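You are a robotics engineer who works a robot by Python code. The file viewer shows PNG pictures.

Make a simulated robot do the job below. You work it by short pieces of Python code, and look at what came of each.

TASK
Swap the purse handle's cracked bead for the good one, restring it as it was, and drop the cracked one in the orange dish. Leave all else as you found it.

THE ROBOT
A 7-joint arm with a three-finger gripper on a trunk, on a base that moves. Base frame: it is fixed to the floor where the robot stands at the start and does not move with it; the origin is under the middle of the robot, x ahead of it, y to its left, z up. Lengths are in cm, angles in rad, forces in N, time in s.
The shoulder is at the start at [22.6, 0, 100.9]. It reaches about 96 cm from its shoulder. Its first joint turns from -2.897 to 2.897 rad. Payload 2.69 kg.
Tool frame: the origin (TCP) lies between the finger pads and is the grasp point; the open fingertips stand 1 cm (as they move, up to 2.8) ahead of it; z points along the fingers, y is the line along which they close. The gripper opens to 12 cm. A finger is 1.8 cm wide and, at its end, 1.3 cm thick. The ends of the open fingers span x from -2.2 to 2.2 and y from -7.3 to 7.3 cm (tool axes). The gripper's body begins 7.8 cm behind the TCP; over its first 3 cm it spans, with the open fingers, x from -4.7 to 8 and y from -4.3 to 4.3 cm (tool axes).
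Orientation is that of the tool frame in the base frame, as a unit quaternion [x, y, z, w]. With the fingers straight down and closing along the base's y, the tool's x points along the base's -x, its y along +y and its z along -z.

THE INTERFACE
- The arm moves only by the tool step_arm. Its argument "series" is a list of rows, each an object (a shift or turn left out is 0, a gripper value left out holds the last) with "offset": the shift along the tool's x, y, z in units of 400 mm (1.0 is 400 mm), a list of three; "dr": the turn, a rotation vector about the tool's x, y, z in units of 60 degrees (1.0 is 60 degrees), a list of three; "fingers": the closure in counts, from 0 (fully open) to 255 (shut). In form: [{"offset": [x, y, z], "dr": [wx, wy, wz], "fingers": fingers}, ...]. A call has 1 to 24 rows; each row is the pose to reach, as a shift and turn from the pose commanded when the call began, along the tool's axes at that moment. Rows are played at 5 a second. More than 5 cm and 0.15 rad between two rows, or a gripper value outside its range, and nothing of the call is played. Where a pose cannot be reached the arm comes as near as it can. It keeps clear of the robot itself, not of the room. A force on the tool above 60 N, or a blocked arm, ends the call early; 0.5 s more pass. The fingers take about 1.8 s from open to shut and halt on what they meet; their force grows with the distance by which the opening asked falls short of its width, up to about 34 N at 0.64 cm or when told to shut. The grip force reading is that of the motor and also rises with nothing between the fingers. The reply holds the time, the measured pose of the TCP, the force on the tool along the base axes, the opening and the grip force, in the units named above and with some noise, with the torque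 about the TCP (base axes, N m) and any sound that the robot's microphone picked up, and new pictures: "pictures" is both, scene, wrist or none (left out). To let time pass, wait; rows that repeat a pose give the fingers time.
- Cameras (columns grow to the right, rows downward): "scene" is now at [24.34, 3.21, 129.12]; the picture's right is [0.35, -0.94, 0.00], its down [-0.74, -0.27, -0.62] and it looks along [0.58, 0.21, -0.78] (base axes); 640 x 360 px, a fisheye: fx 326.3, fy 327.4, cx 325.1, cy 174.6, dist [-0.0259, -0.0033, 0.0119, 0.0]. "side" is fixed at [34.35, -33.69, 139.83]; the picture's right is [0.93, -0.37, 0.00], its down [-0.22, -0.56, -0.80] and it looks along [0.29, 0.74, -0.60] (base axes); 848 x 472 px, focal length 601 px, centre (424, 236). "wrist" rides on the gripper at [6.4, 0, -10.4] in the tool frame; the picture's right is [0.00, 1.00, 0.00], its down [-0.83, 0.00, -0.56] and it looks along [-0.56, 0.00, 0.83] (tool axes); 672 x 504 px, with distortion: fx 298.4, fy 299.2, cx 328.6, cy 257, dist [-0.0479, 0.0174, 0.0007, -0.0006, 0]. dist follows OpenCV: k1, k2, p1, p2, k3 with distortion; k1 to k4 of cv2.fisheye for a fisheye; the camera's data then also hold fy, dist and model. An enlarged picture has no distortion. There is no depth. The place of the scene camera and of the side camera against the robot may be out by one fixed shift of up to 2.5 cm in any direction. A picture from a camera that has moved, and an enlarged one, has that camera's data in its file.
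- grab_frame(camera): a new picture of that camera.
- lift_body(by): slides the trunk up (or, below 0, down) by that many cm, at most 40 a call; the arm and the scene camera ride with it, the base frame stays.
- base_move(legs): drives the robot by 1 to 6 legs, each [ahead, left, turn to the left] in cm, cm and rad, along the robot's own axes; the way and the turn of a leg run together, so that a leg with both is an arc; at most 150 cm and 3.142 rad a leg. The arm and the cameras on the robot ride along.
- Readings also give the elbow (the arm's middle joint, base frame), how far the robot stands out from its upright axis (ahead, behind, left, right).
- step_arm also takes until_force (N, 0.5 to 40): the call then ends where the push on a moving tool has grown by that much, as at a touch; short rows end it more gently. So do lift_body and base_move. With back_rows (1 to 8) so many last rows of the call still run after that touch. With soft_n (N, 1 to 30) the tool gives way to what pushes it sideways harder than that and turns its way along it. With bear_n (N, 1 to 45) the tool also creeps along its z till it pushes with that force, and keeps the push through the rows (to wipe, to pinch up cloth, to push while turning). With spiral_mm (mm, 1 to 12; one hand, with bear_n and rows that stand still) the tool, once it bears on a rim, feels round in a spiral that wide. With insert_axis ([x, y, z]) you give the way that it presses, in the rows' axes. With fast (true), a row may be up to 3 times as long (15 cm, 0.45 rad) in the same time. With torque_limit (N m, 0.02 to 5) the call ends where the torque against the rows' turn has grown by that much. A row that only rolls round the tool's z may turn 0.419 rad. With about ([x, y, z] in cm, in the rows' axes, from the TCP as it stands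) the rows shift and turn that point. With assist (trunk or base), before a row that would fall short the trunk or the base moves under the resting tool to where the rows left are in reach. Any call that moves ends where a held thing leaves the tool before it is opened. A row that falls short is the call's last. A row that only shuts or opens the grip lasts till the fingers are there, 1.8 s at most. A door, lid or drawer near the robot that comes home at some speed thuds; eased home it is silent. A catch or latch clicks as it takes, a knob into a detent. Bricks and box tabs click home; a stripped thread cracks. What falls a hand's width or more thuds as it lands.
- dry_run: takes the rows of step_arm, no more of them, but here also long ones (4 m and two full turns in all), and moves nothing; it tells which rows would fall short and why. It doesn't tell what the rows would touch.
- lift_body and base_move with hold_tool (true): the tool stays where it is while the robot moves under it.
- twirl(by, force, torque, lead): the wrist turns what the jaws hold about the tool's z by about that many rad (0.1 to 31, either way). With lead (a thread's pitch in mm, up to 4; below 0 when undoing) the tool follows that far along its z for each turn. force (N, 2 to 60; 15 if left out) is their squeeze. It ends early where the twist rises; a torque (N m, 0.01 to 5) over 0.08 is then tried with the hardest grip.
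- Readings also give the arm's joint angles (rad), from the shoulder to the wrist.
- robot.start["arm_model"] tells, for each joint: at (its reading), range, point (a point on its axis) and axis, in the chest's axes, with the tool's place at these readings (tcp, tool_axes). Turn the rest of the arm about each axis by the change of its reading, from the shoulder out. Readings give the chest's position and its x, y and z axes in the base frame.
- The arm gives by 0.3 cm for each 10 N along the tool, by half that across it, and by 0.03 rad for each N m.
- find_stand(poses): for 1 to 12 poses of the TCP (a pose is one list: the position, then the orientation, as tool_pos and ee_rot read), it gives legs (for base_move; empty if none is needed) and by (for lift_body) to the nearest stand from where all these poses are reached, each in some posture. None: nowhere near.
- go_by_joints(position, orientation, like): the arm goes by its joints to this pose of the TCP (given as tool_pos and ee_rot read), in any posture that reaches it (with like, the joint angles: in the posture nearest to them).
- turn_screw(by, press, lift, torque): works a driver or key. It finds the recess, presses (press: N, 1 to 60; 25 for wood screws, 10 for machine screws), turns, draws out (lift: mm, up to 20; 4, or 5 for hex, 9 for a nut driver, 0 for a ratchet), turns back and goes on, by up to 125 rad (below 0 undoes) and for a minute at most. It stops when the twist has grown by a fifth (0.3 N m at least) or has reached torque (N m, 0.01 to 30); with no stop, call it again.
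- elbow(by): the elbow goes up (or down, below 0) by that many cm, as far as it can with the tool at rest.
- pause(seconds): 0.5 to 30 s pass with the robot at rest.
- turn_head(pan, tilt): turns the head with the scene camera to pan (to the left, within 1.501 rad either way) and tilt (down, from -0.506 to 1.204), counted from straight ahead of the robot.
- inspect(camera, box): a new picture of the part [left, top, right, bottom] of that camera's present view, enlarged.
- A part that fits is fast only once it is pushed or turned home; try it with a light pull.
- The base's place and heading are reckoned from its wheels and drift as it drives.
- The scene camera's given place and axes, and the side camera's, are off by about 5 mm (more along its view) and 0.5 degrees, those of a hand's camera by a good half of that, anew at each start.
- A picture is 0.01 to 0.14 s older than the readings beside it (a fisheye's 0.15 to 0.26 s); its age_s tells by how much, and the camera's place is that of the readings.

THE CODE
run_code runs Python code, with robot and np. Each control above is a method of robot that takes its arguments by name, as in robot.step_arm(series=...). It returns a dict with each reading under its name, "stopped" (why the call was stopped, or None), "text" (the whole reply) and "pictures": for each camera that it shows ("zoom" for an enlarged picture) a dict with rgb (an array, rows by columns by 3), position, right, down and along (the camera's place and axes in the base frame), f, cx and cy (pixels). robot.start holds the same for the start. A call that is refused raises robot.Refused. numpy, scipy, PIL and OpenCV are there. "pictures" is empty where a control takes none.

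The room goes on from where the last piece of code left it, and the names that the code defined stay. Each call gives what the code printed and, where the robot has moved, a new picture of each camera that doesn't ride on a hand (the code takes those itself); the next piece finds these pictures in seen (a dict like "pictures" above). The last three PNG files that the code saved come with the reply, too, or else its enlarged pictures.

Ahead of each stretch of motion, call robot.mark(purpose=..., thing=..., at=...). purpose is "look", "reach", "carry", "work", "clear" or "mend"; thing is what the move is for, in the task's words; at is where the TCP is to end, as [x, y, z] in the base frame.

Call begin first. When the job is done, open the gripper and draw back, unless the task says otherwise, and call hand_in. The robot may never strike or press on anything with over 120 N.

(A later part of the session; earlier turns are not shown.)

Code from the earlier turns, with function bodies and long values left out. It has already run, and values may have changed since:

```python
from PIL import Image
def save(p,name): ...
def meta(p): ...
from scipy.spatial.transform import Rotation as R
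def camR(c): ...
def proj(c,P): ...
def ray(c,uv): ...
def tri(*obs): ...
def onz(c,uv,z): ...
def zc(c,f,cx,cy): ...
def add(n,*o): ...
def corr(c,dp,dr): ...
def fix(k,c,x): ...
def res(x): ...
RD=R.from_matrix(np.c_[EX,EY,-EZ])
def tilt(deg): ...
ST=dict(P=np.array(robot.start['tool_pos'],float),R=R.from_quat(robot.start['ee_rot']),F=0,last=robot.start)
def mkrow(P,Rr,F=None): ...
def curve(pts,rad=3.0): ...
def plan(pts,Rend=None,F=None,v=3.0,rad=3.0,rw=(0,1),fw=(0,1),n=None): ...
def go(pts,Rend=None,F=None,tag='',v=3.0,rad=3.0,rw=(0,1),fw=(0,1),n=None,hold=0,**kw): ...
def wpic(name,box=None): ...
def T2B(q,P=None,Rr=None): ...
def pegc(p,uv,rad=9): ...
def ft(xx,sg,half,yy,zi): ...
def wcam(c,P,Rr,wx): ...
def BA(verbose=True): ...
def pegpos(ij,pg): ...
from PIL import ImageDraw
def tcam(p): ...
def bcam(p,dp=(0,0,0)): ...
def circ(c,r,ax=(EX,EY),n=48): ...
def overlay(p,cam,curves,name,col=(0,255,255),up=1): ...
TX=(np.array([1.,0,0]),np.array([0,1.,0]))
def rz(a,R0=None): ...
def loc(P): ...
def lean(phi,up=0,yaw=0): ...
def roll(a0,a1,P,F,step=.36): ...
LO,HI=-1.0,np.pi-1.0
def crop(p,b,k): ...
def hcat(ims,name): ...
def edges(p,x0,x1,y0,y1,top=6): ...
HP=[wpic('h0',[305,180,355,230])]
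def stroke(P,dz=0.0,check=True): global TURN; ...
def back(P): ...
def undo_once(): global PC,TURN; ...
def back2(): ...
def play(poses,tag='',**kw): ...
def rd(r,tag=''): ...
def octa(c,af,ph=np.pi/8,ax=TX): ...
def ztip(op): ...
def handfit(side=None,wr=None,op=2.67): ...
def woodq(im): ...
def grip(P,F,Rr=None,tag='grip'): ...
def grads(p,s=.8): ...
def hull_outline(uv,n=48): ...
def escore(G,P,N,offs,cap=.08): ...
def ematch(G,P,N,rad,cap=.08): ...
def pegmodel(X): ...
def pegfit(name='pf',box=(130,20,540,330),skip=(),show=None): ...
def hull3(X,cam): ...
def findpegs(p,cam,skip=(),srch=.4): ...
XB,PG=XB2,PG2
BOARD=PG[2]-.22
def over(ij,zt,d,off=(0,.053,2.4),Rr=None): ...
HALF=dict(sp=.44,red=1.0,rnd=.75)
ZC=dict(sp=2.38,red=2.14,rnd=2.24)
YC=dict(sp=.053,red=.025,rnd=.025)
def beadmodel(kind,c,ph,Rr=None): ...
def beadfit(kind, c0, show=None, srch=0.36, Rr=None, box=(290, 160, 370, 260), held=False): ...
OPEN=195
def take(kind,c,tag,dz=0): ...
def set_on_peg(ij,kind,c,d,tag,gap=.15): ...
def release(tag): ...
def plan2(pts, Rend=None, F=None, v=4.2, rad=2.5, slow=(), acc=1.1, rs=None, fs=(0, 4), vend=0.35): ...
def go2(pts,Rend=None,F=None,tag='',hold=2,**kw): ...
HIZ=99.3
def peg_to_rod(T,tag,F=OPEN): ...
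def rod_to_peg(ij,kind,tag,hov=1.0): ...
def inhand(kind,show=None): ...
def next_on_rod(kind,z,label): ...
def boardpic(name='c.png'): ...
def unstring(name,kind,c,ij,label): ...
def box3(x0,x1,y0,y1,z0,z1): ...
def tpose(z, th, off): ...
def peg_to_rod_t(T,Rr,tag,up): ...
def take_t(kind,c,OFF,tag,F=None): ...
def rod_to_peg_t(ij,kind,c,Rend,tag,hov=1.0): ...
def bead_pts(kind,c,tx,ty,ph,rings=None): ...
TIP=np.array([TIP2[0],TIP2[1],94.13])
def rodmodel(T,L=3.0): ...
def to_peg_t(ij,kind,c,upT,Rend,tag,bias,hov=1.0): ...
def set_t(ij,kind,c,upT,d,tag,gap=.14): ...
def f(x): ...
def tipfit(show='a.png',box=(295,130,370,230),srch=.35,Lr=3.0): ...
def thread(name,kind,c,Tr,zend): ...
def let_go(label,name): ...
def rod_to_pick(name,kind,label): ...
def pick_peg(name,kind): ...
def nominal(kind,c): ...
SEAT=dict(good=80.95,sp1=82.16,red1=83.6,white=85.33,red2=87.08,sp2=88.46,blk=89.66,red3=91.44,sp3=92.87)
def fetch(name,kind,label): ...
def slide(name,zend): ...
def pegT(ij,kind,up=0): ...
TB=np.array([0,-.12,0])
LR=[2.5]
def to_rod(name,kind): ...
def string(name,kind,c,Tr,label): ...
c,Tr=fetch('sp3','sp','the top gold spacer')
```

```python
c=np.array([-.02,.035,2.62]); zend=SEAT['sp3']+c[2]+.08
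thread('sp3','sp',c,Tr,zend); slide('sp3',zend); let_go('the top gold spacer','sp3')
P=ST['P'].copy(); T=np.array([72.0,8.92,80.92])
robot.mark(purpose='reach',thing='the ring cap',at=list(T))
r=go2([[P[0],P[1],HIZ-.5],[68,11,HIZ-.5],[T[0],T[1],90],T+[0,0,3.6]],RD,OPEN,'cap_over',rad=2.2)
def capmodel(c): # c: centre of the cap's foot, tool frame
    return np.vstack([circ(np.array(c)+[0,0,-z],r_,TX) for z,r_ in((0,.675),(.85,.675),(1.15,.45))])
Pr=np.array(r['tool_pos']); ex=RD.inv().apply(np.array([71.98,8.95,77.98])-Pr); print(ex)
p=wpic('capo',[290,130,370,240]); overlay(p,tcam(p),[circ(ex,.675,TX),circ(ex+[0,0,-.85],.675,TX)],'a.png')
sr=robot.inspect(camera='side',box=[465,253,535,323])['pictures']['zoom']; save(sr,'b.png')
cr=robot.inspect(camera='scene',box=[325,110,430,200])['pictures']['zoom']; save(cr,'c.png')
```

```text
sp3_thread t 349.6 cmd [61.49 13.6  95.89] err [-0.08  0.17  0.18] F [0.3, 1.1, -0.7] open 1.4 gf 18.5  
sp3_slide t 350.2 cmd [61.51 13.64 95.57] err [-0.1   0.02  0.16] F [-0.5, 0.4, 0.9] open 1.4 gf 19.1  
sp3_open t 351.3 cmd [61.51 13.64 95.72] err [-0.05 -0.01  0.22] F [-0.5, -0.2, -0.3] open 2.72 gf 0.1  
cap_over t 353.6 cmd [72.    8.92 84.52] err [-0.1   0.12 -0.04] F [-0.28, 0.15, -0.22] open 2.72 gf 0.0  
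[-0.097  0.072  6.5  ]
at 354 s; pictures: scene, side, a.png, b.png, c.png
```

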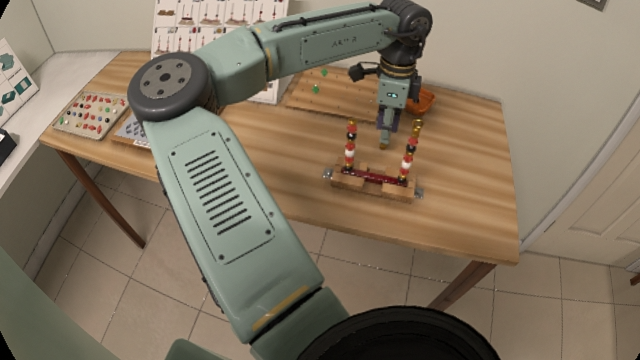

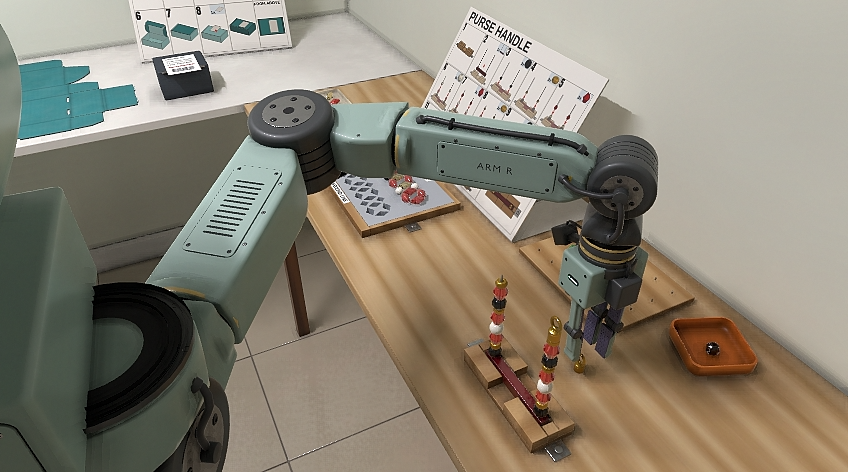

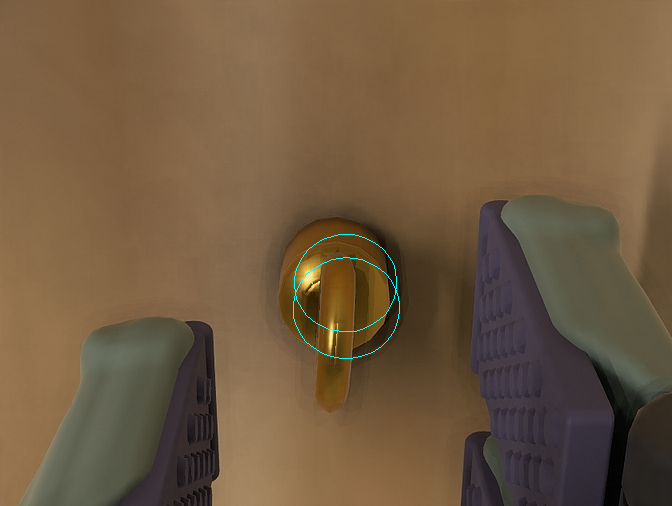

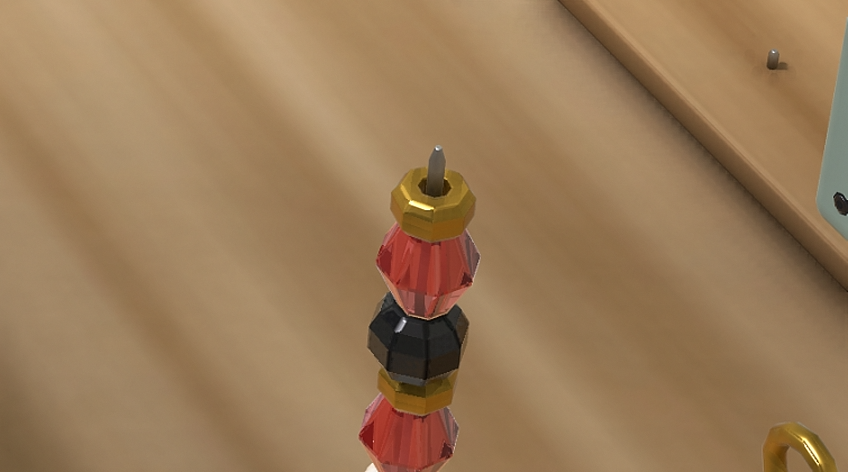

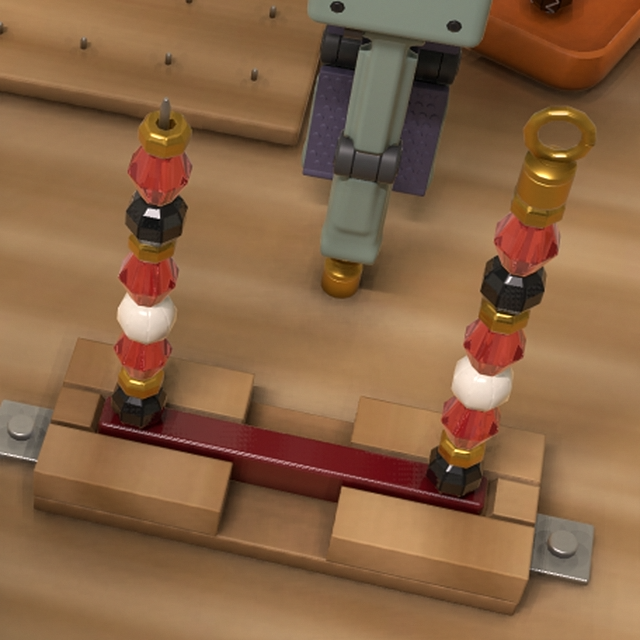

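```python
P=ST['P']+RD.apply([.12,-.17,0]); 
r=play([(np.array([P[0],P[1],z]),RD,None) for z in(84.0,82.9,81.8,81.2,81.02,81.02)],'cap_down')
def capfit(c0,show='a.png',srch=.3):
    p=wpic('cf',[290,160,370,270]); cam=tcam(p); G=grads(p,1.0); c0=np.array(c0,float); s=cam['f']/((c0-cam['position'])@cam['along'])
    Pp,N=hull_outline(proj(cam,capmodel(c0)),120); o,sc,md=ematch(G,Pp,N,int(srch*s),.12); oo,dd=ray(cam,proj(cam,c0)[0]+o); c=oo+dd*(c0[2]-oo[2])/dd[2]
    print('cap in tool',np.round(c,3),round(sc,3)); 
    if show: overlay(p,cam,[hull3(capmodel(c),cam)],show)
    return c
c=capfit([0,.065,.5*(r['tool_pos'][2]+81.02)-77.97])
```

```text
cap_down t 355.1 cmd [71.82  9.02 81.02] err [-0.05  0.21  0.05] F [-1.5, 0.2, -0.4] open 2.72 gf 0.0  
cap in tool [0.003 0.113 3.075] 0.071
at 355 s; pictures: scene, side, a.png
```

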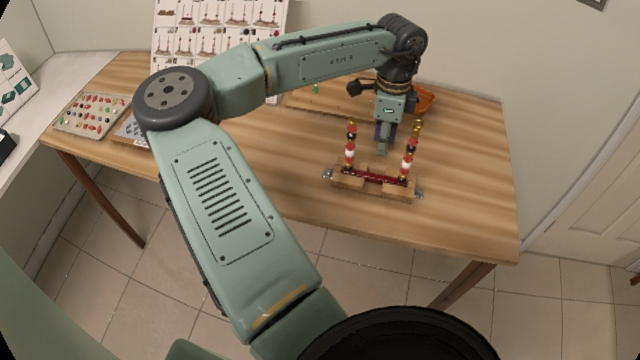

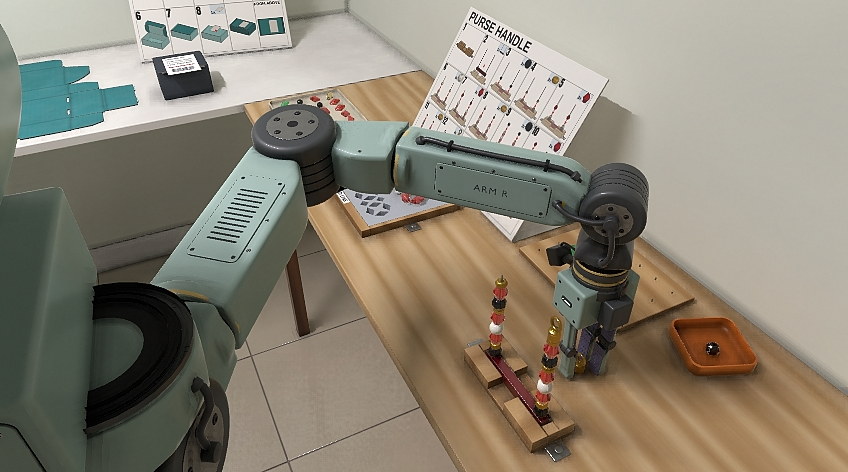

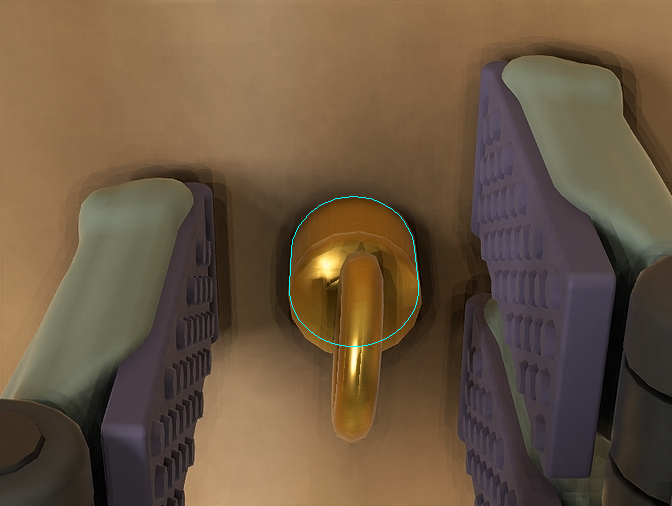

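```python
P=ST['P']+RD.apply([0,.04,0])+[0,0,-.12]
r=grip(P,238,RD,'cap_grip2'); assert 1.15<r['opening']<1.45
robot.mark(purpose='carry',thing="the ring cap, back onto the rod",at=[TIP[0],TIP[1],96.5])
cC=np.array([0,.065,2.95]); T=np.array([61.50,13.77-.14,TIP[2]+2.3])-RD.apply(cC)
r=go2([P+[0,0,9],[67.5,11.5,T[2]+.3],T],RD,None,'cap_up',rad=2.5)
cC=capfit(cC,'b.png',srch=.2); Tr=tipfit(Lr=.75,srch=.25)
s8=robot.inspect(camera='side',box=[470,240,535,300])['pictures']['zoom']; save(s8,'c.png')
```

```text
cap_grip2 t 356.6 cmd [71.86  9.03 80.9 ] err [-0.08 -0.08 -0.02] F [0.06, 0.02, -0.26] open 1.26 gf 18.5  
cap_up t 359.1 cmd [61.44 13.62 99.38] err [0.11 0.29 0.19] F [0.18, -0.09, 0.13] open 1.26 gf 18.7  
cap in tool [0.043 0.025 2.95 ] 0.075
tip (reading frame) [61.587 13.92  94.13 ] score 0.06 0.035
at 359 s; pictures: scene, side, b.png, a.png, c.png
```

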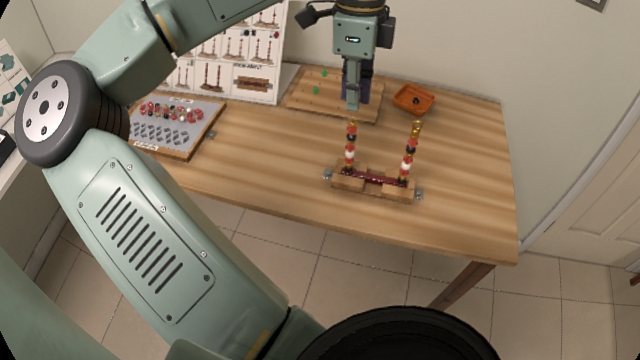

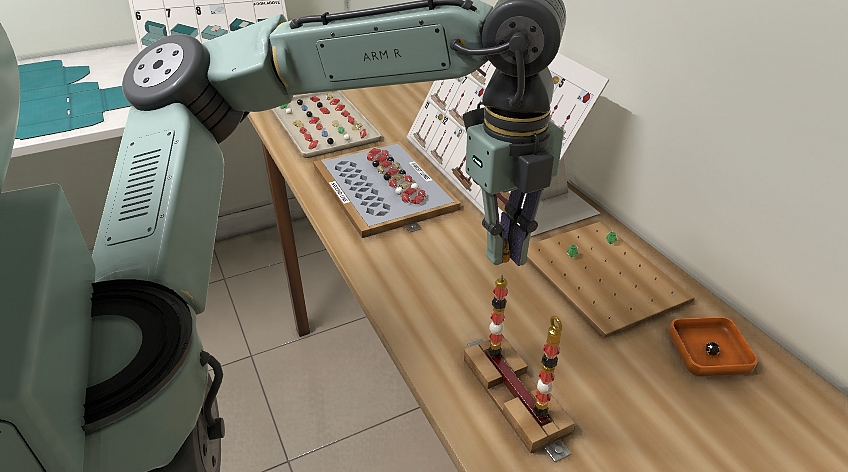

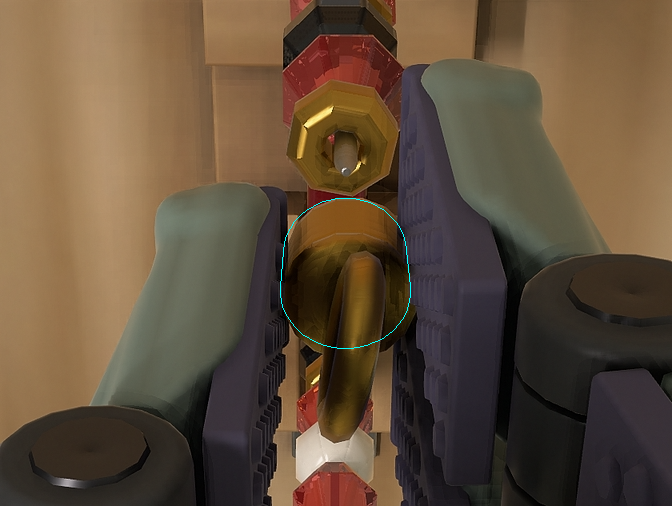

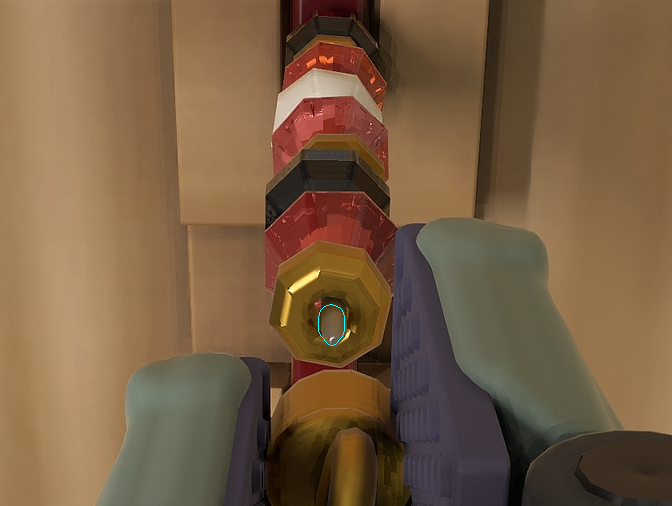

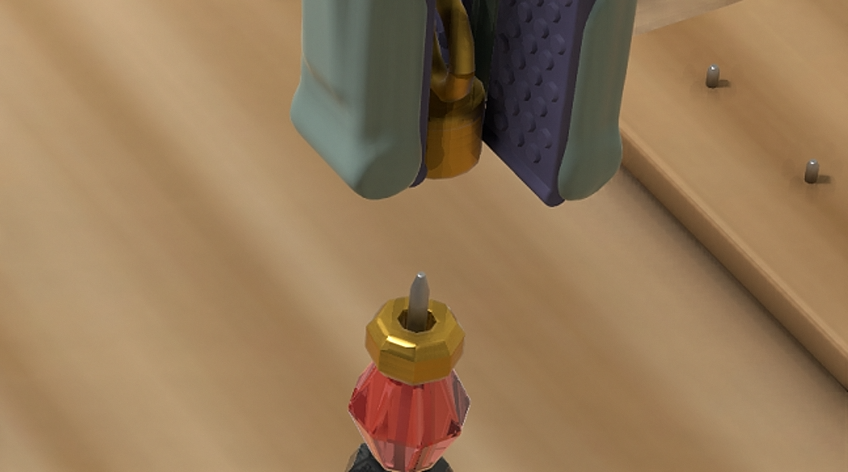

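```python
cC=np.array([.02,.055,2.95]); P=np.array([61.51,13.62,TIP[2]+.2])-RD.apply(cC)
r=play([(P+[0,0,z],RD,None) for z in(1.6,.7,.15,0,0)],'cap_near')
s8=robot.inspect(camera='side',box=[478,255,525,295])['pictures']['zoom']; c8=fix('S',s8,XB)
Pr=np.array(r['tool_pos']); foot=Pr+RD.apply(cC)
overlay(s8,c8,[circ(foot,.675),[foot],[[61.5,13.8,94.13]]],'c.png'); print(c8['f'])
p=wpic('x',[295,150,365,250]); overlay(p,tcam(p),[circ(cC,.675,TX),[cC],[cC+[0,0,3]],[cC+[0,0,6]]],'b.png')
s9=robot.inspect(camera='scene',box=[335,100,370,140])['pictures']['zoom']; c9=fix('C',s9,XB); overlay(s9,c9,[circ(foot,.675),[foot],[[61.5,13.8,94.13]]],'a.png')
```

```text
cap_near t 360.2 cmd [61.46 13.6  97.28] err [0.21 0.15 0.29] F [0.0, 0.5, 0.2] open 1.26 gf 19.2  
7096.2
at 360 s; pictures: scene, side, c.png, b.png, a.png
```

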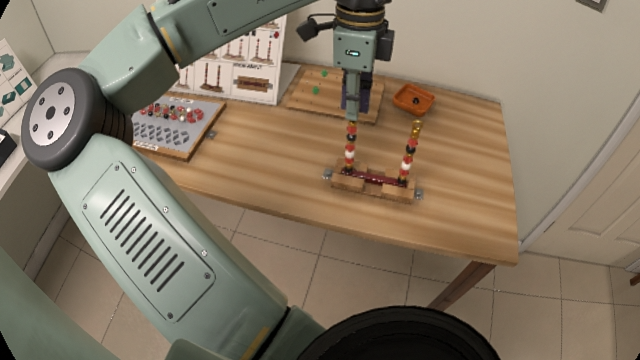

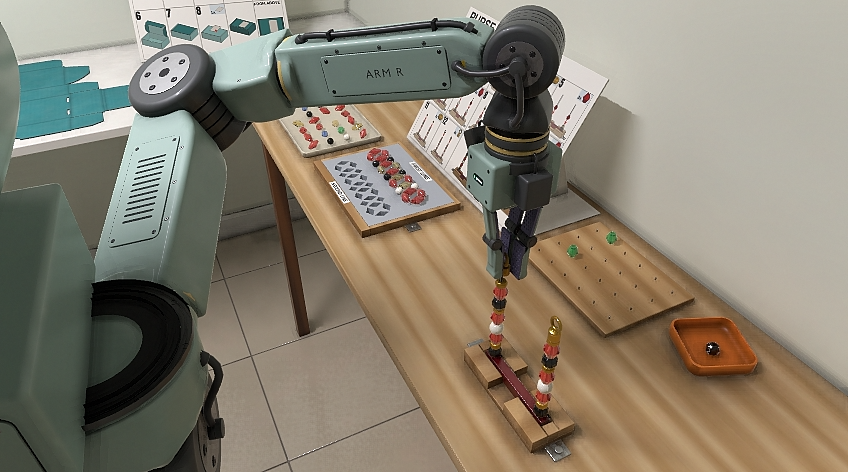

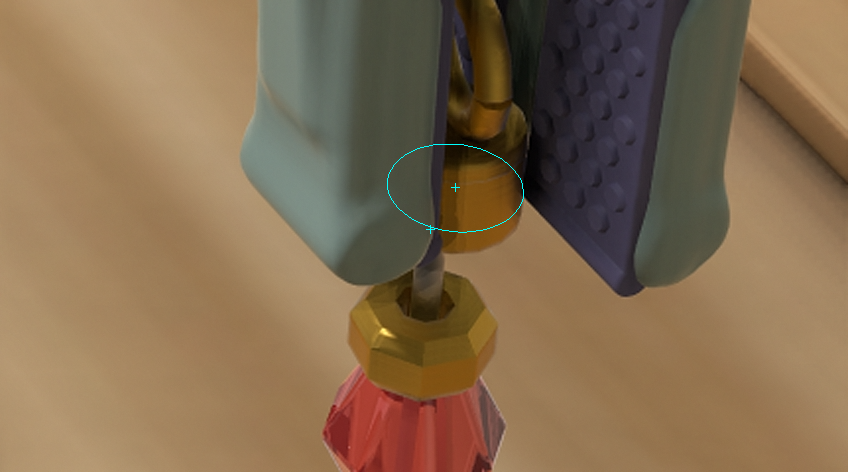

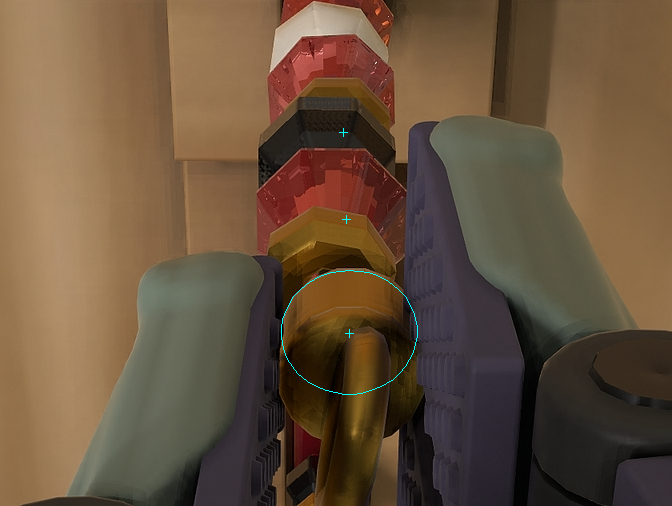

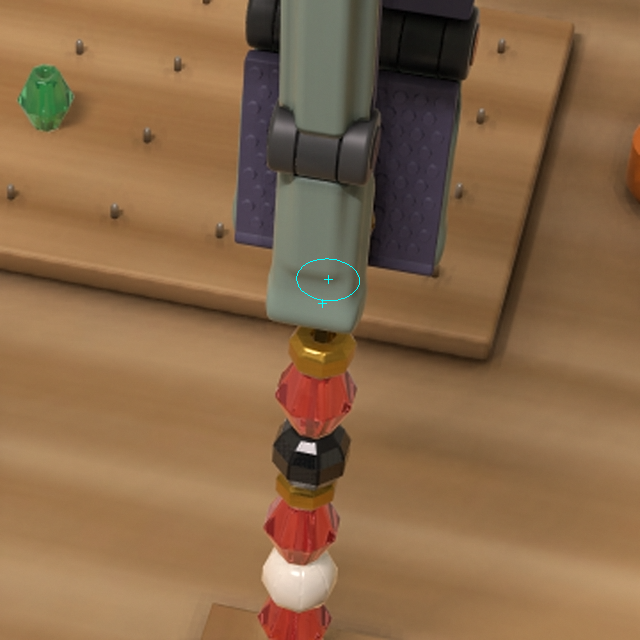

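```python
P=ST['P']+[-.15,.04,0]; ST['bias']=np.array([0,0,.15]); Z0=P[2]
r=play([(P+[0,0,-z],RD,None) for z in(0,.1,.25,.4,.55,.7,.85,1.0,1.15,1.3)],'cap_on',until_force=2.5); print(r['tool_pos'],Z0-ST['P'][2])
s8=robot.inspect(camera='side',box=[478,255,525,295])['pictures']['zoom']; save(s8,'c.png')
p=wpic('x',[295,150,365,250]); overlay(p,tcam(p),[circ(cC,.675,TX),[cC],[cC+[0,0,3]],[cC+[0,0,6]]],'b.png')
```

```text
cap_on t 362.5 cmd [61.31 13.64 96.39] err [-0.08  0.23  0.15] F [0.0, -1.0, -0.1] open 1.26 gf 18.6 STOP stopped in row 9: the force on the tool changed by as much as was asked; the commanded pose now lies on the row's line, as far along as the tool got 
[61.23, 13.87, 96.54] 0.8900000000000006
at 362 s; pictures: scene, side, c.png, b.png
```

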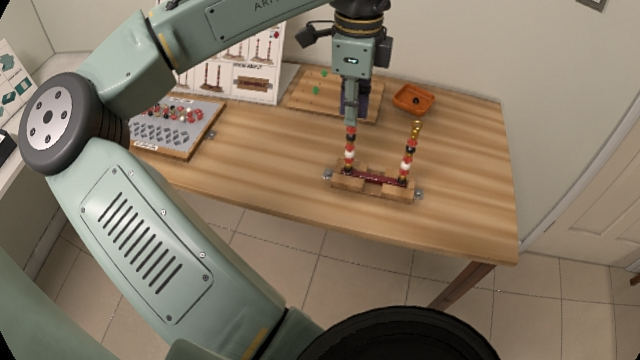

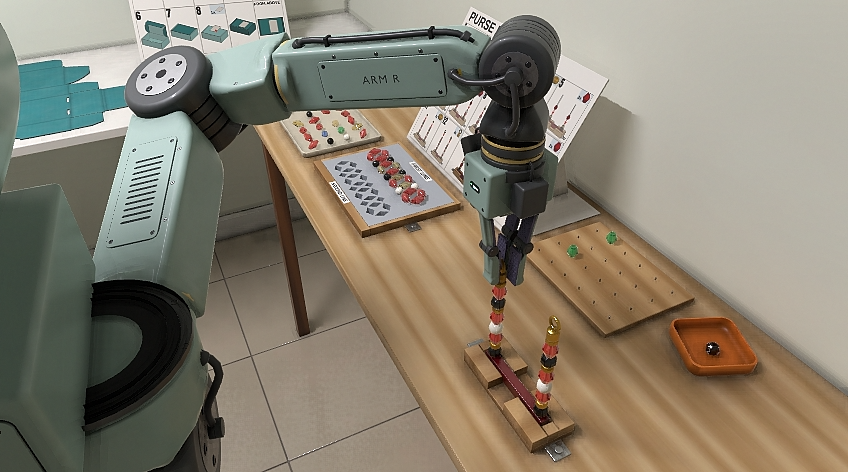

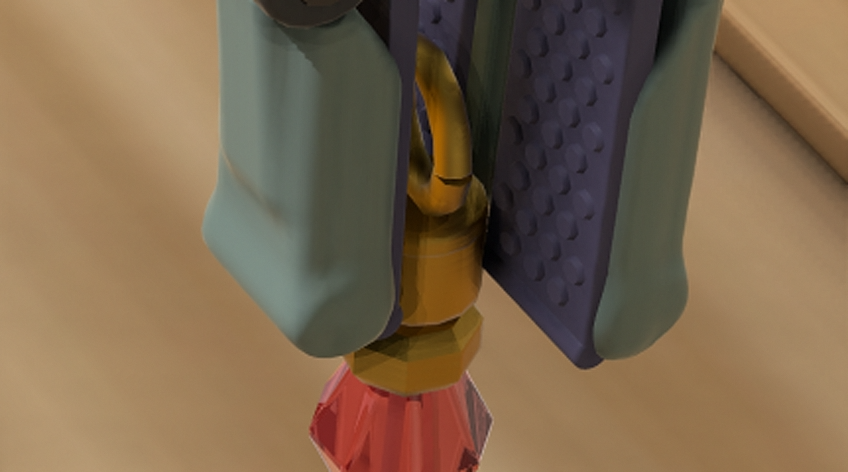

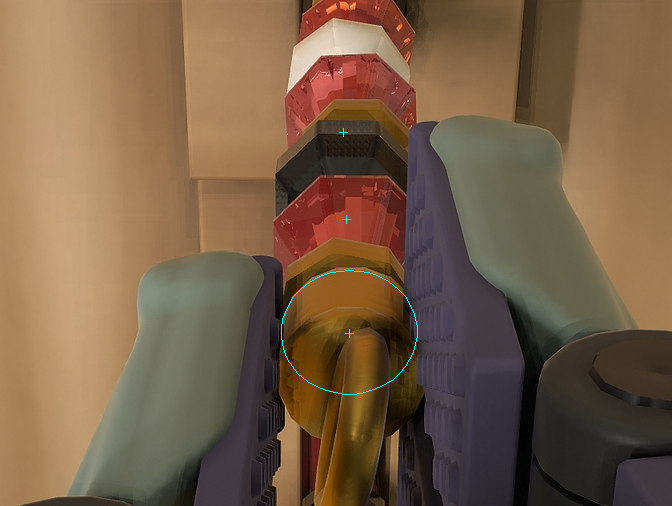

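```python
PC=ST['P']+[.15,-.01,0]
robot.mark(purpose='work',thing="screw the ring cap back on",at=list(PC+[0,0,-.2]))
r=play([(PC,RD,238),(PC,RD,238)]+roll(0,HI,PC,238,.3)+[(PC,rz(HI),238)]*3,'do1',bear_n=3,torque_limit=.1); print(r['text'])
ON=HI
HQ=[wpic('q0',[305,180,355,230])]; hcat([crop(p,(150,0,520,400),1) for p in (HP[0],HP[-1],HQ[0])],'a.png')
```

```text
do1 t 365.2 cmd [61.46 13.63 96.39] err [-0.02  0.13  0.12] F [0.42, -0.72, 3.08] open 1.26 gf 17.9  
t: 365.2
tool_pos: [61.44, 13.76, 96.51]
ee_rot: [0.97, -0.243, 0.0, 0.001]
force: [0.3, -0.3, 2.9]
mean force: [0.42, -0.72, 3.08]
torque: [-0.01, 0.04, 0.0]
opening: 1.26
gripper_force: 17.9
joint angles: [-1.272, 1.588, 1.056, 1.977, -1.812, -2.032, 2.866]
elbow: [36.02, 33.57, 103.42]
joints allow a turn about the tool's z of: [0.0, -2.967]
trunk travel left (down, up): [-58.7, 2.7]
robot x, y, heading: [0.26, -0.18, -0.0]
stands out: [69.7, 30.6, 40.6, 30.6]
chest position: [12.54, -0.04, 100.86]
chest axes: [[1.0, 0.0, 0.0002], [0.0, 1.0, 0.0001], [-0.0002, -0.0001, 1.0]]
head pan, tilt: [0.353, 0.902]
at 365 s; pictures: scene, side, a.png
```

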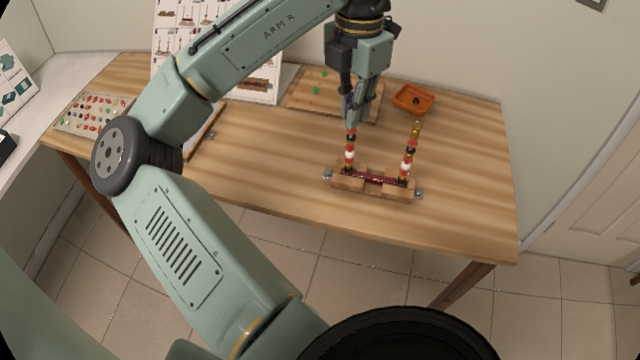

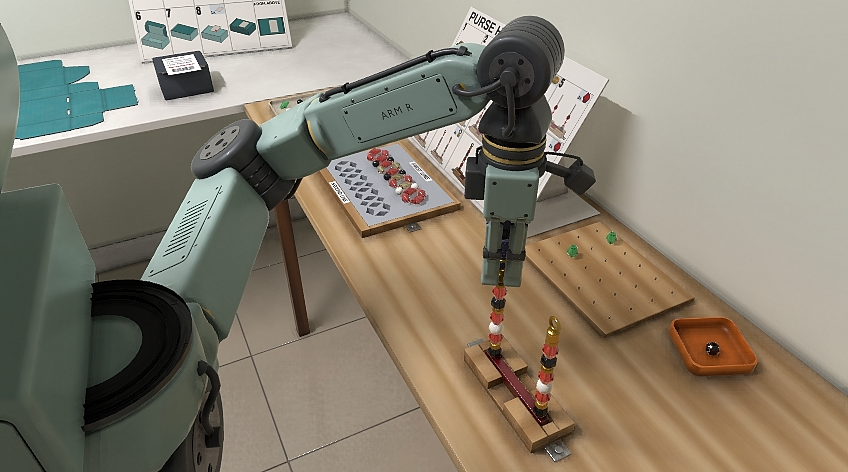

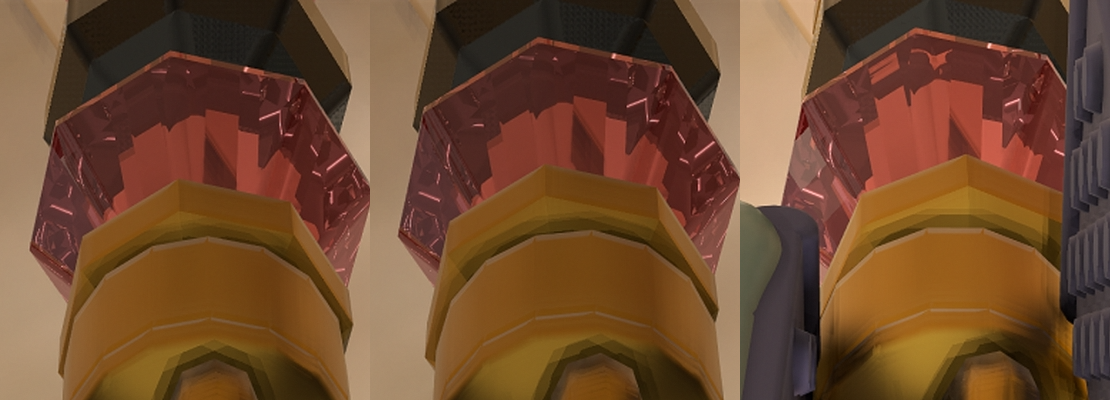

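```python
ST['P'][2]-=.1; PC=ST['P']+[0,0,.08]
def back3(P,a0=HI):
    return play([(P,rz(a0),238),(P,rz(a0),196)]+roll(a0,LO,P,196,.39)+[(P,rz(LO),196)],'back')
r=back3(PC)
r=play([(PC,rz(LO),238),(PC,rz(LO),238)]+roll(LO,HI,PC,238,.33)+[(PC,rz(HI),238)]*2,'do2',bear_n=2.5,torque_limit=.1); ON+=np.pi
HQ.append(wpic('q1',[305,180,355,230])); print(r['torque'],r['elbow'],r['tool_pos'])
ST['P'][2]=r['tool_pos'][2]-.15-.03*r['mean force'][2]; PC=ST['P']+[0,0,.075]
r=play([(PC+[0,0,z],rz(HI),238) for z in(.15,.3,.3,.3,.3)],'pull')
HQ.append(wpic('q2',[305,180,355,230])); hcat([crop(p,(150,0,520,400),1) for p in HQ[-3:]],'a.png')
```

```text
back t 368.7 cmd [61.46 13.63 96.37] err [-0.12  0.18  0.11] F [0.6, 0.1, -0.5] open 2.76 gf 0.0  
do2 t 372.8 cmd [61.46 13.63 96.37] err [0.04 0.06 0.08] F [-0.21, -0.58, 1.63] open 1.22 gf 18.9  
[0.01, -0.02, -0.01] [36.28, 33.15, 103.37] [61.5, 13.69, 96.45]
pull t 373.9 cmd [61.46 13.63 96.63] err [-0.01  0.2   0.07] F [0.33, -0.17, -1.33] open 1.22 gf 18.7
at 374 s; pictures: scene, side, a.png
```

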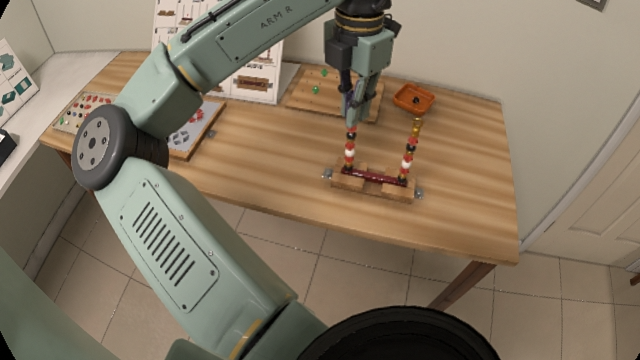

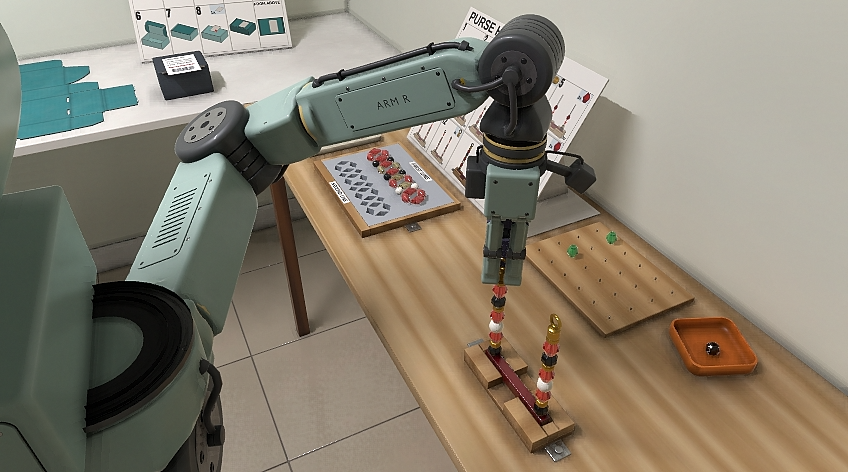

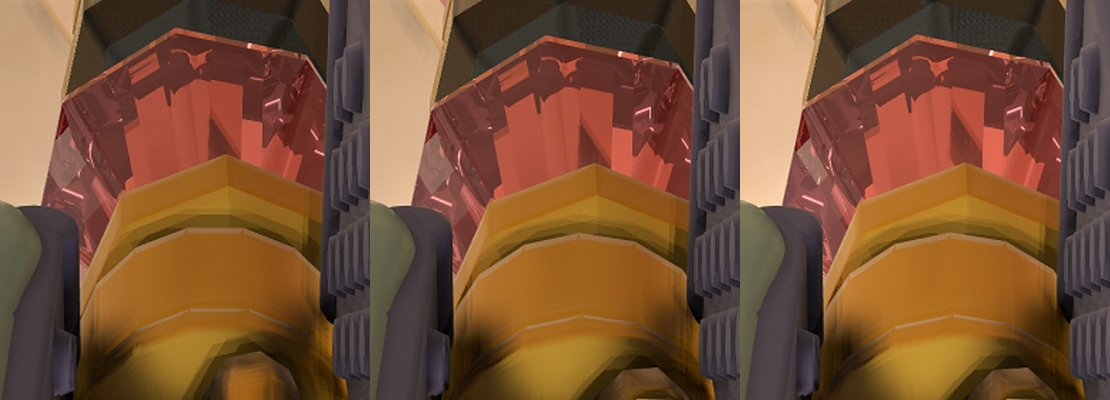

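```python
def ringfit(show=None):
    p=wpic('rf',[300,180,365,275]); cam=tcam(p); G=grads(p,1.0); best=None; g=np.arange(-24,25,2.); offs=np.array([(a,b) for a in g for b in g])
    def mod(al):
        u=np.array([np.cos(al),np.sin(al),0]); n=np.array([-np.sin(al),np.cos(al),0]); c=np.array([0,.04,.85])
        return np.vstack([circ(c+k*n,r_,(u,np.array([0,0,1.])),24) for k,r_ in((-.16,.76),(.16,.76),(-.1,.88),(.1,.88),(0,.92))])
    for al in np.arange(-.6,.61,.03):
        Pp,N=hull_outline(proj(cam,mod(al)),80); sc=escore(G,Pp,N,offs,.08)
        if best is None or sc.max()>best[0]: best=(sc.max(),al,offs[sc.argmax()])
    if show:
        im=Image.fromarray(p['rgb']); Pp,N=hull_outline(proj(cam,mod(best[1])),80); ImageDraw.Draw(im).line([tuple(q) for q in Pp+best[2]],fill=(0,255,255)); im.save(show)
    print('ring',round(best[1],2),round(best[0],3),best[2]); return best[1]
al=ringfit('b.png')
```

```text
ring 0.42 0.07 [4. 0.]
at 374 s; pictures: b.png
```

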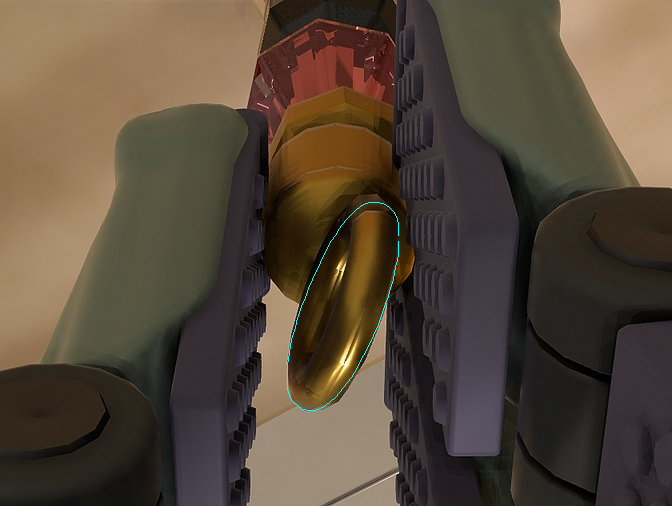

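```python
RING=ON+al
def gap():
    p=wpic('q',[305,180,355,230]); HQ.append(p); return p
def do_stroke(al,a1=HI,tl=.08,step=.36,last_yaw=HI):
    global RING,PC
    a0=last_yaw+al-np.pi; P=PC
    r=play([(P,rz(last_yaw),238),(P,rz(last_yaw),196)]+roll(last_yaw,a0,P,196,.39)+[(P,rz(a0),196)],'back')
    P=PC=PC-[0,0,.025]
    r=play([(P,rz(a0),238),(P,rz(a0),238)]+roll(a0,a1,P,238,step)+[(P,rz(a1),238)]*2,'do',torque_limit=tl)
    yaw=(RD.inv()*R.from_quat(r['ee_rot'])).as_rotvec()[2]; al2=ringfit(); RING+=yaw-a0+al2
    print('   yaw',round(yaw,2),'ring turns',round(RING/2/np.pi,2),'torque',r['torque'],'elbow',r['elbow']); gap()
    return r,al2
for i in range(5):
    r,al=do_stroke(float(np.clip(al,-.1,.5)))
    if r['stopped']: break
hcat([crop(p,(150,0,520,400),1) for p in HQ[-3:]],'a.png')
s8=robot.inspect(camera='side',box=[465,253,535,323])['pictures']['zoom']; save(s8,'c.png')
```

```text
back t 377.0 cmd [61.46 13.63 96.33] err [0.01 0.25 0.  ] F [-0.7, -1.1, -0.2] open 2.72 gf 0.0  
do t 380.4 cmd [61.46 13.63 96.3 ] err [0.16 0.2  0.08] F [-0.13, -0.09, -0.31] open 1.31 gf 21.6  
ring -0.12 0.072 [-4. 12.]
   yaw 2.14 ring turns 1.32 torque [0.02, -0.02, 0.01] elbow [32.92, 33.33, 109.79]
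back t 383.6 cmd [61.46 13.63 96.3 ] err [0.11 0.16 0.12] F [0.0, 1.0, -0.2] open 2.79 gf 0.1  
do t 387.4 cmd [61.46 13.63 96.28] err [0.13 0.17 0.09] F [0.22, 0.12, 0.04] open 1.28 gf 19.6  
ring -0.03 0.068 [4. 6.]
   yaw 2.14 ring turns 1.83 torque [0.0, -0.06, -0.02] elbow [33.14, 33.71, 109.2]
back t 390.8 cmd [61.46 13.63 96.28] err [0.07 0.42 0.11] F [-0.3, -0.2, -0.6] open 2.77 gf 0.1  
do t 394.1 cmd [61.46 13.63 96.25] err [0.09 0.4  0.09] F [-0.27, -0.07, -0.85] open 1.26 gf 19.8  
ring -0.03 0.065 [4. 4.]
   yaw 2.14 ring turns 2.33 torque [0.04, -0.04, 0.03] elbow [32.97, 33.64, 109.73]
back t 397.5 cmd [61.46 13.63 96.25] err [0.07 0.26 0.2 ] F [0.5, 0.2, 0.5] open 2.73 gf 0.1  
do t 400.8 cmd [61.46 13.63 96.23] err [0.08 0.16 0.04] F [-0.06, 0.12, -0.31] open 1.28 gf 18.1  
ring -0.03 0.066 [4. 6.]
   yaw 2.14 ring turns 2.83 torque [0.01, -0.02, 0.01] elbow [33.22, 33.37, 109.49]
back t 404.1 cmd [61.46 13.63 96.23] err [-0.1   0.11  0.12] F [1.0, 0.1, -0.2] open 2.78 gf 0.0  
do t 407.4 cmd [61.46 13.63 96.2 ] err [0.13 0.17 0.09] F [0.05, -0.15, 0.19] open 1.27 gf 19.2  
ring -0.06 0.066 [2. 8.]
   yaw 2.14 ring turns 3.33 torque [0.02, -0.07, 0.02] elbow [32.38, 33.45, 110.27]
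at 407 s; pictures: scene, side, a.png, c.png
```

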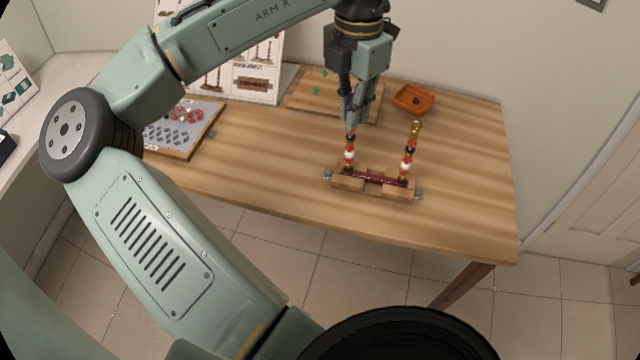

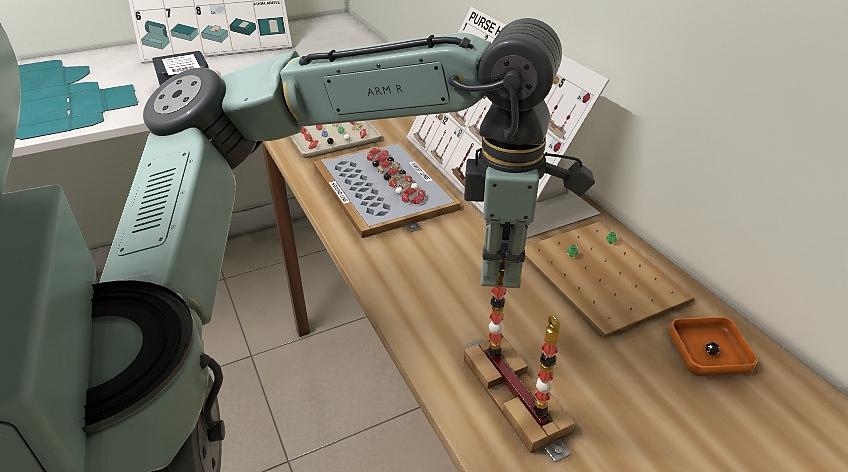

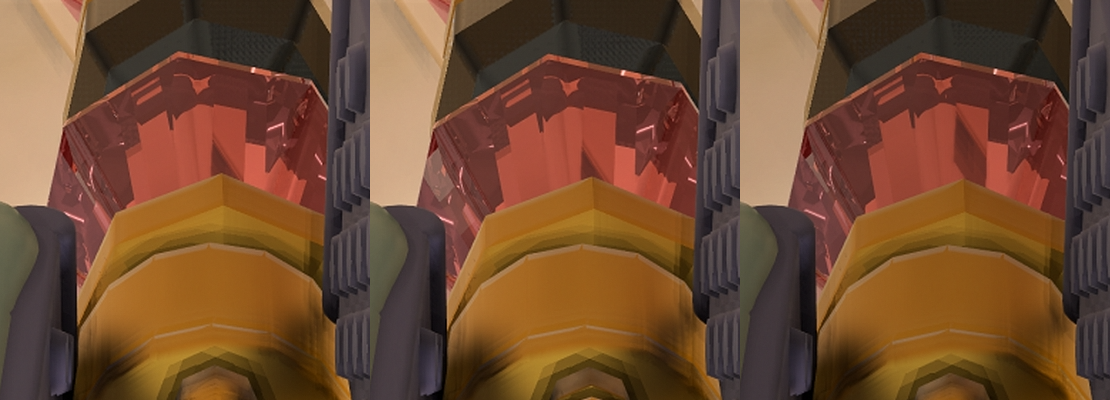

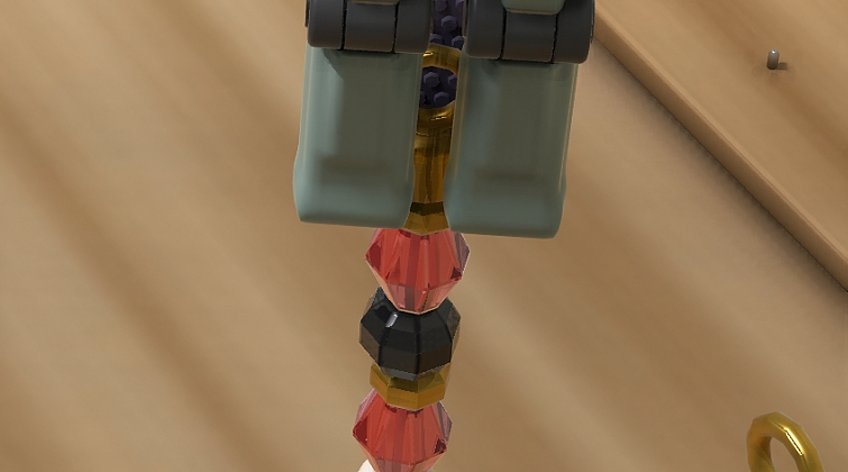

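```python
PC=PC+[.1,-.08,0]
for i in range(2):
    r,al=do_stroke(float(np.clip(al,0,.5)),tl=.06,step=.24)
    if r['stopped']: print(r['text']); break
hcat([crop(p,(150,0,520,400),1) for p in HQ[-3:]],'a.png')
s8=robot.inspect(camera='side',box=[465,253,535,323])['pictures']['zoom']; save(s8,'c.png')
```

```text
back t 410.6 cmd [61.56 13.55 96.2 ] err [0.   0.17 0.13] F [-0.4, 0.5, 0.9] open 2.82 gf 0.1  
do t 415.0 cmd [61.56 13.55 96.18] err [-0.05  0.16  0.16] F [0.04, 0.69, 0.99] open 1.25 gf 18.7  
ring -0.03 0.067 [4. 2.]
   yaw 2.14 ring turns 3.82 torque [0.03, 0.01, -0.02] elbow [33.06, 33.56, 109.55]
back t 418.4 cmd [61.56 13.55 96.18] err [-0.02  0.11 -0.08] F [-0.2, -0.3, -0.2] open 2.74 gf 0.1  
do t 421.5 cmd [61.56 13.55 96.15] err [0.13 0.1  0.07] F [-0.6, 0.0, -0.5] open 1.22 gf 19.3 STOP stopped in row 9: the torque grew by the amount asked; the commanded pose is now the measured one 
ring -0.03 0.063 [ 8. -2.]
   yaw 0.19 ring turns 4.01 torque [-0.01, 0.04, -0.05] elbow [32.33, 33.44, 111.31]
t: 421.5
tool_pos: [61.69, 13.65, 96.22]
ee_rot: [0.744, 0.668, -0.004, -0.001]
force: [-0.6, 0.0, -0.5]
torque: [-0.01, 0.04, -0.05]
opening: 1.22
gripper_force: 19.3
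joint angles: [-1.379, 1.829, 1.23, 1.972, -1.957, -1.772, 1.0]
elbow: [32.33, 33.44, 111.31]
joints allow a turn about the tool's z of: [2.094, -1.047]
trunk travel left (down, up): [-58.7, 2.6]
robot x, y, heading: [0.26, -0.18, -0.0]
stands out: [66.9, 30.6, 40.5, 30.6]
chest position: [12.58, 0.07, 100.97]
chest axes: [[1.0, 0.0, 0.0], [0.0, 1.0, 0.0], [0.0, 0.0, 1.0]]
head pan, tilt: [0.353, 0.902]
stopped in row 9: the torque grew by the amount asked; the commanded pose is now the measured one
at 421 s; pictures: scene, side, a.png, c.png
```

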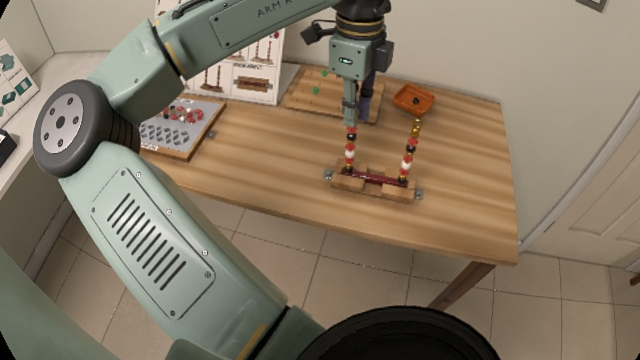

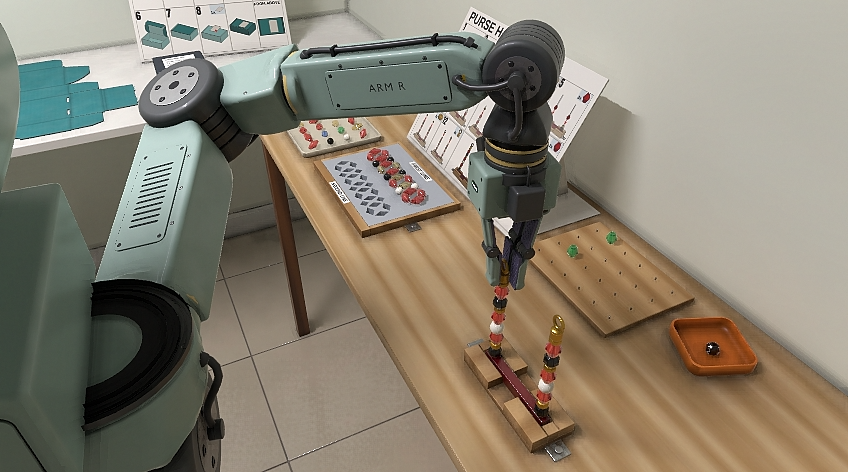

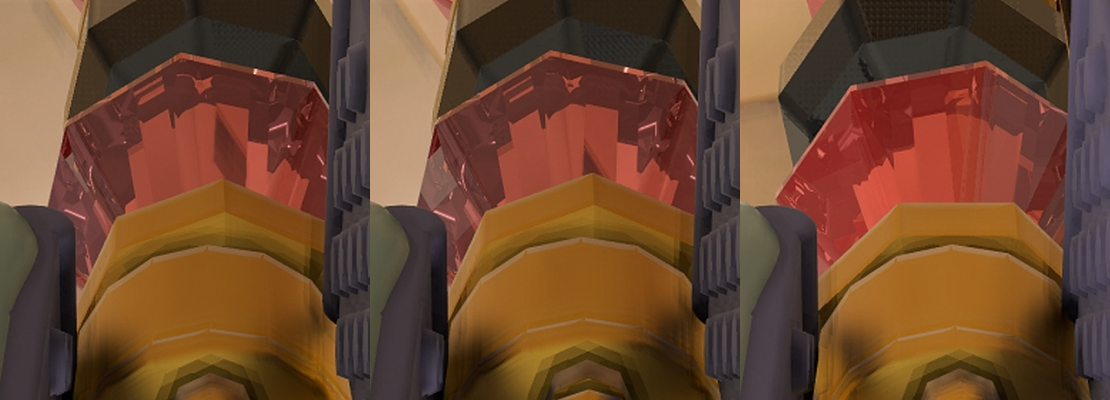

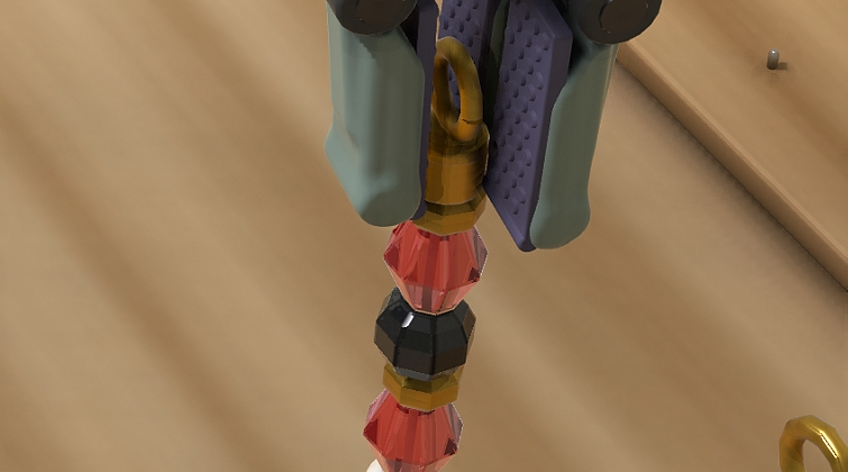

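```python
ST['P']=np.array(r['tool_pos'],float); ST['R']=R.from_quat(r['ee_rot']); ST['bias']=np.zeros(3)
P=ST['P']+[-.15,.05,-.03]
r=play([(P,rz(a),238) for a in(.22,.27,.32,.37,.42,.42,.42)],'snug',torque_limit=.12); print(r['torque'],(RD.inv()*R.from_quat(r['ee_rot'])).as_rotvec())
for i in range(2):
    q=robot.pause(seconds=.6); print(q['torque'],q['force'],(RD.inv()*R.from_quat(q['ee_rot'])).as_rotvec())
al=ringfit('b.png')
s8=robot.inspect(camera='side',box=[465,253,590,430])['pictures']['zoom']; save(s8,'c.png')
```

```text
snug t 424.1 cmd [61.54 13.7  96.19] err [-0.07  0.11 -0.02] F [-0.01, -0.82, 0.21] open 1.22 gf 19.3  
[0.04, -0.01, 0.03] [ 0.    -0.006  0.411]
[0.01, 0.03, 0.05] [-0.4, -1.1, 0.8] [ 0.    -0.006  0.411]
[0.02, 0.02, 0.03] [-0.6, -0.1, -0.1] [ 0.    -0.006  0.411]
ring 0.0 0.066 [6. 2.]
at 425 s; pictures: scene, side, b.png, c.png
```

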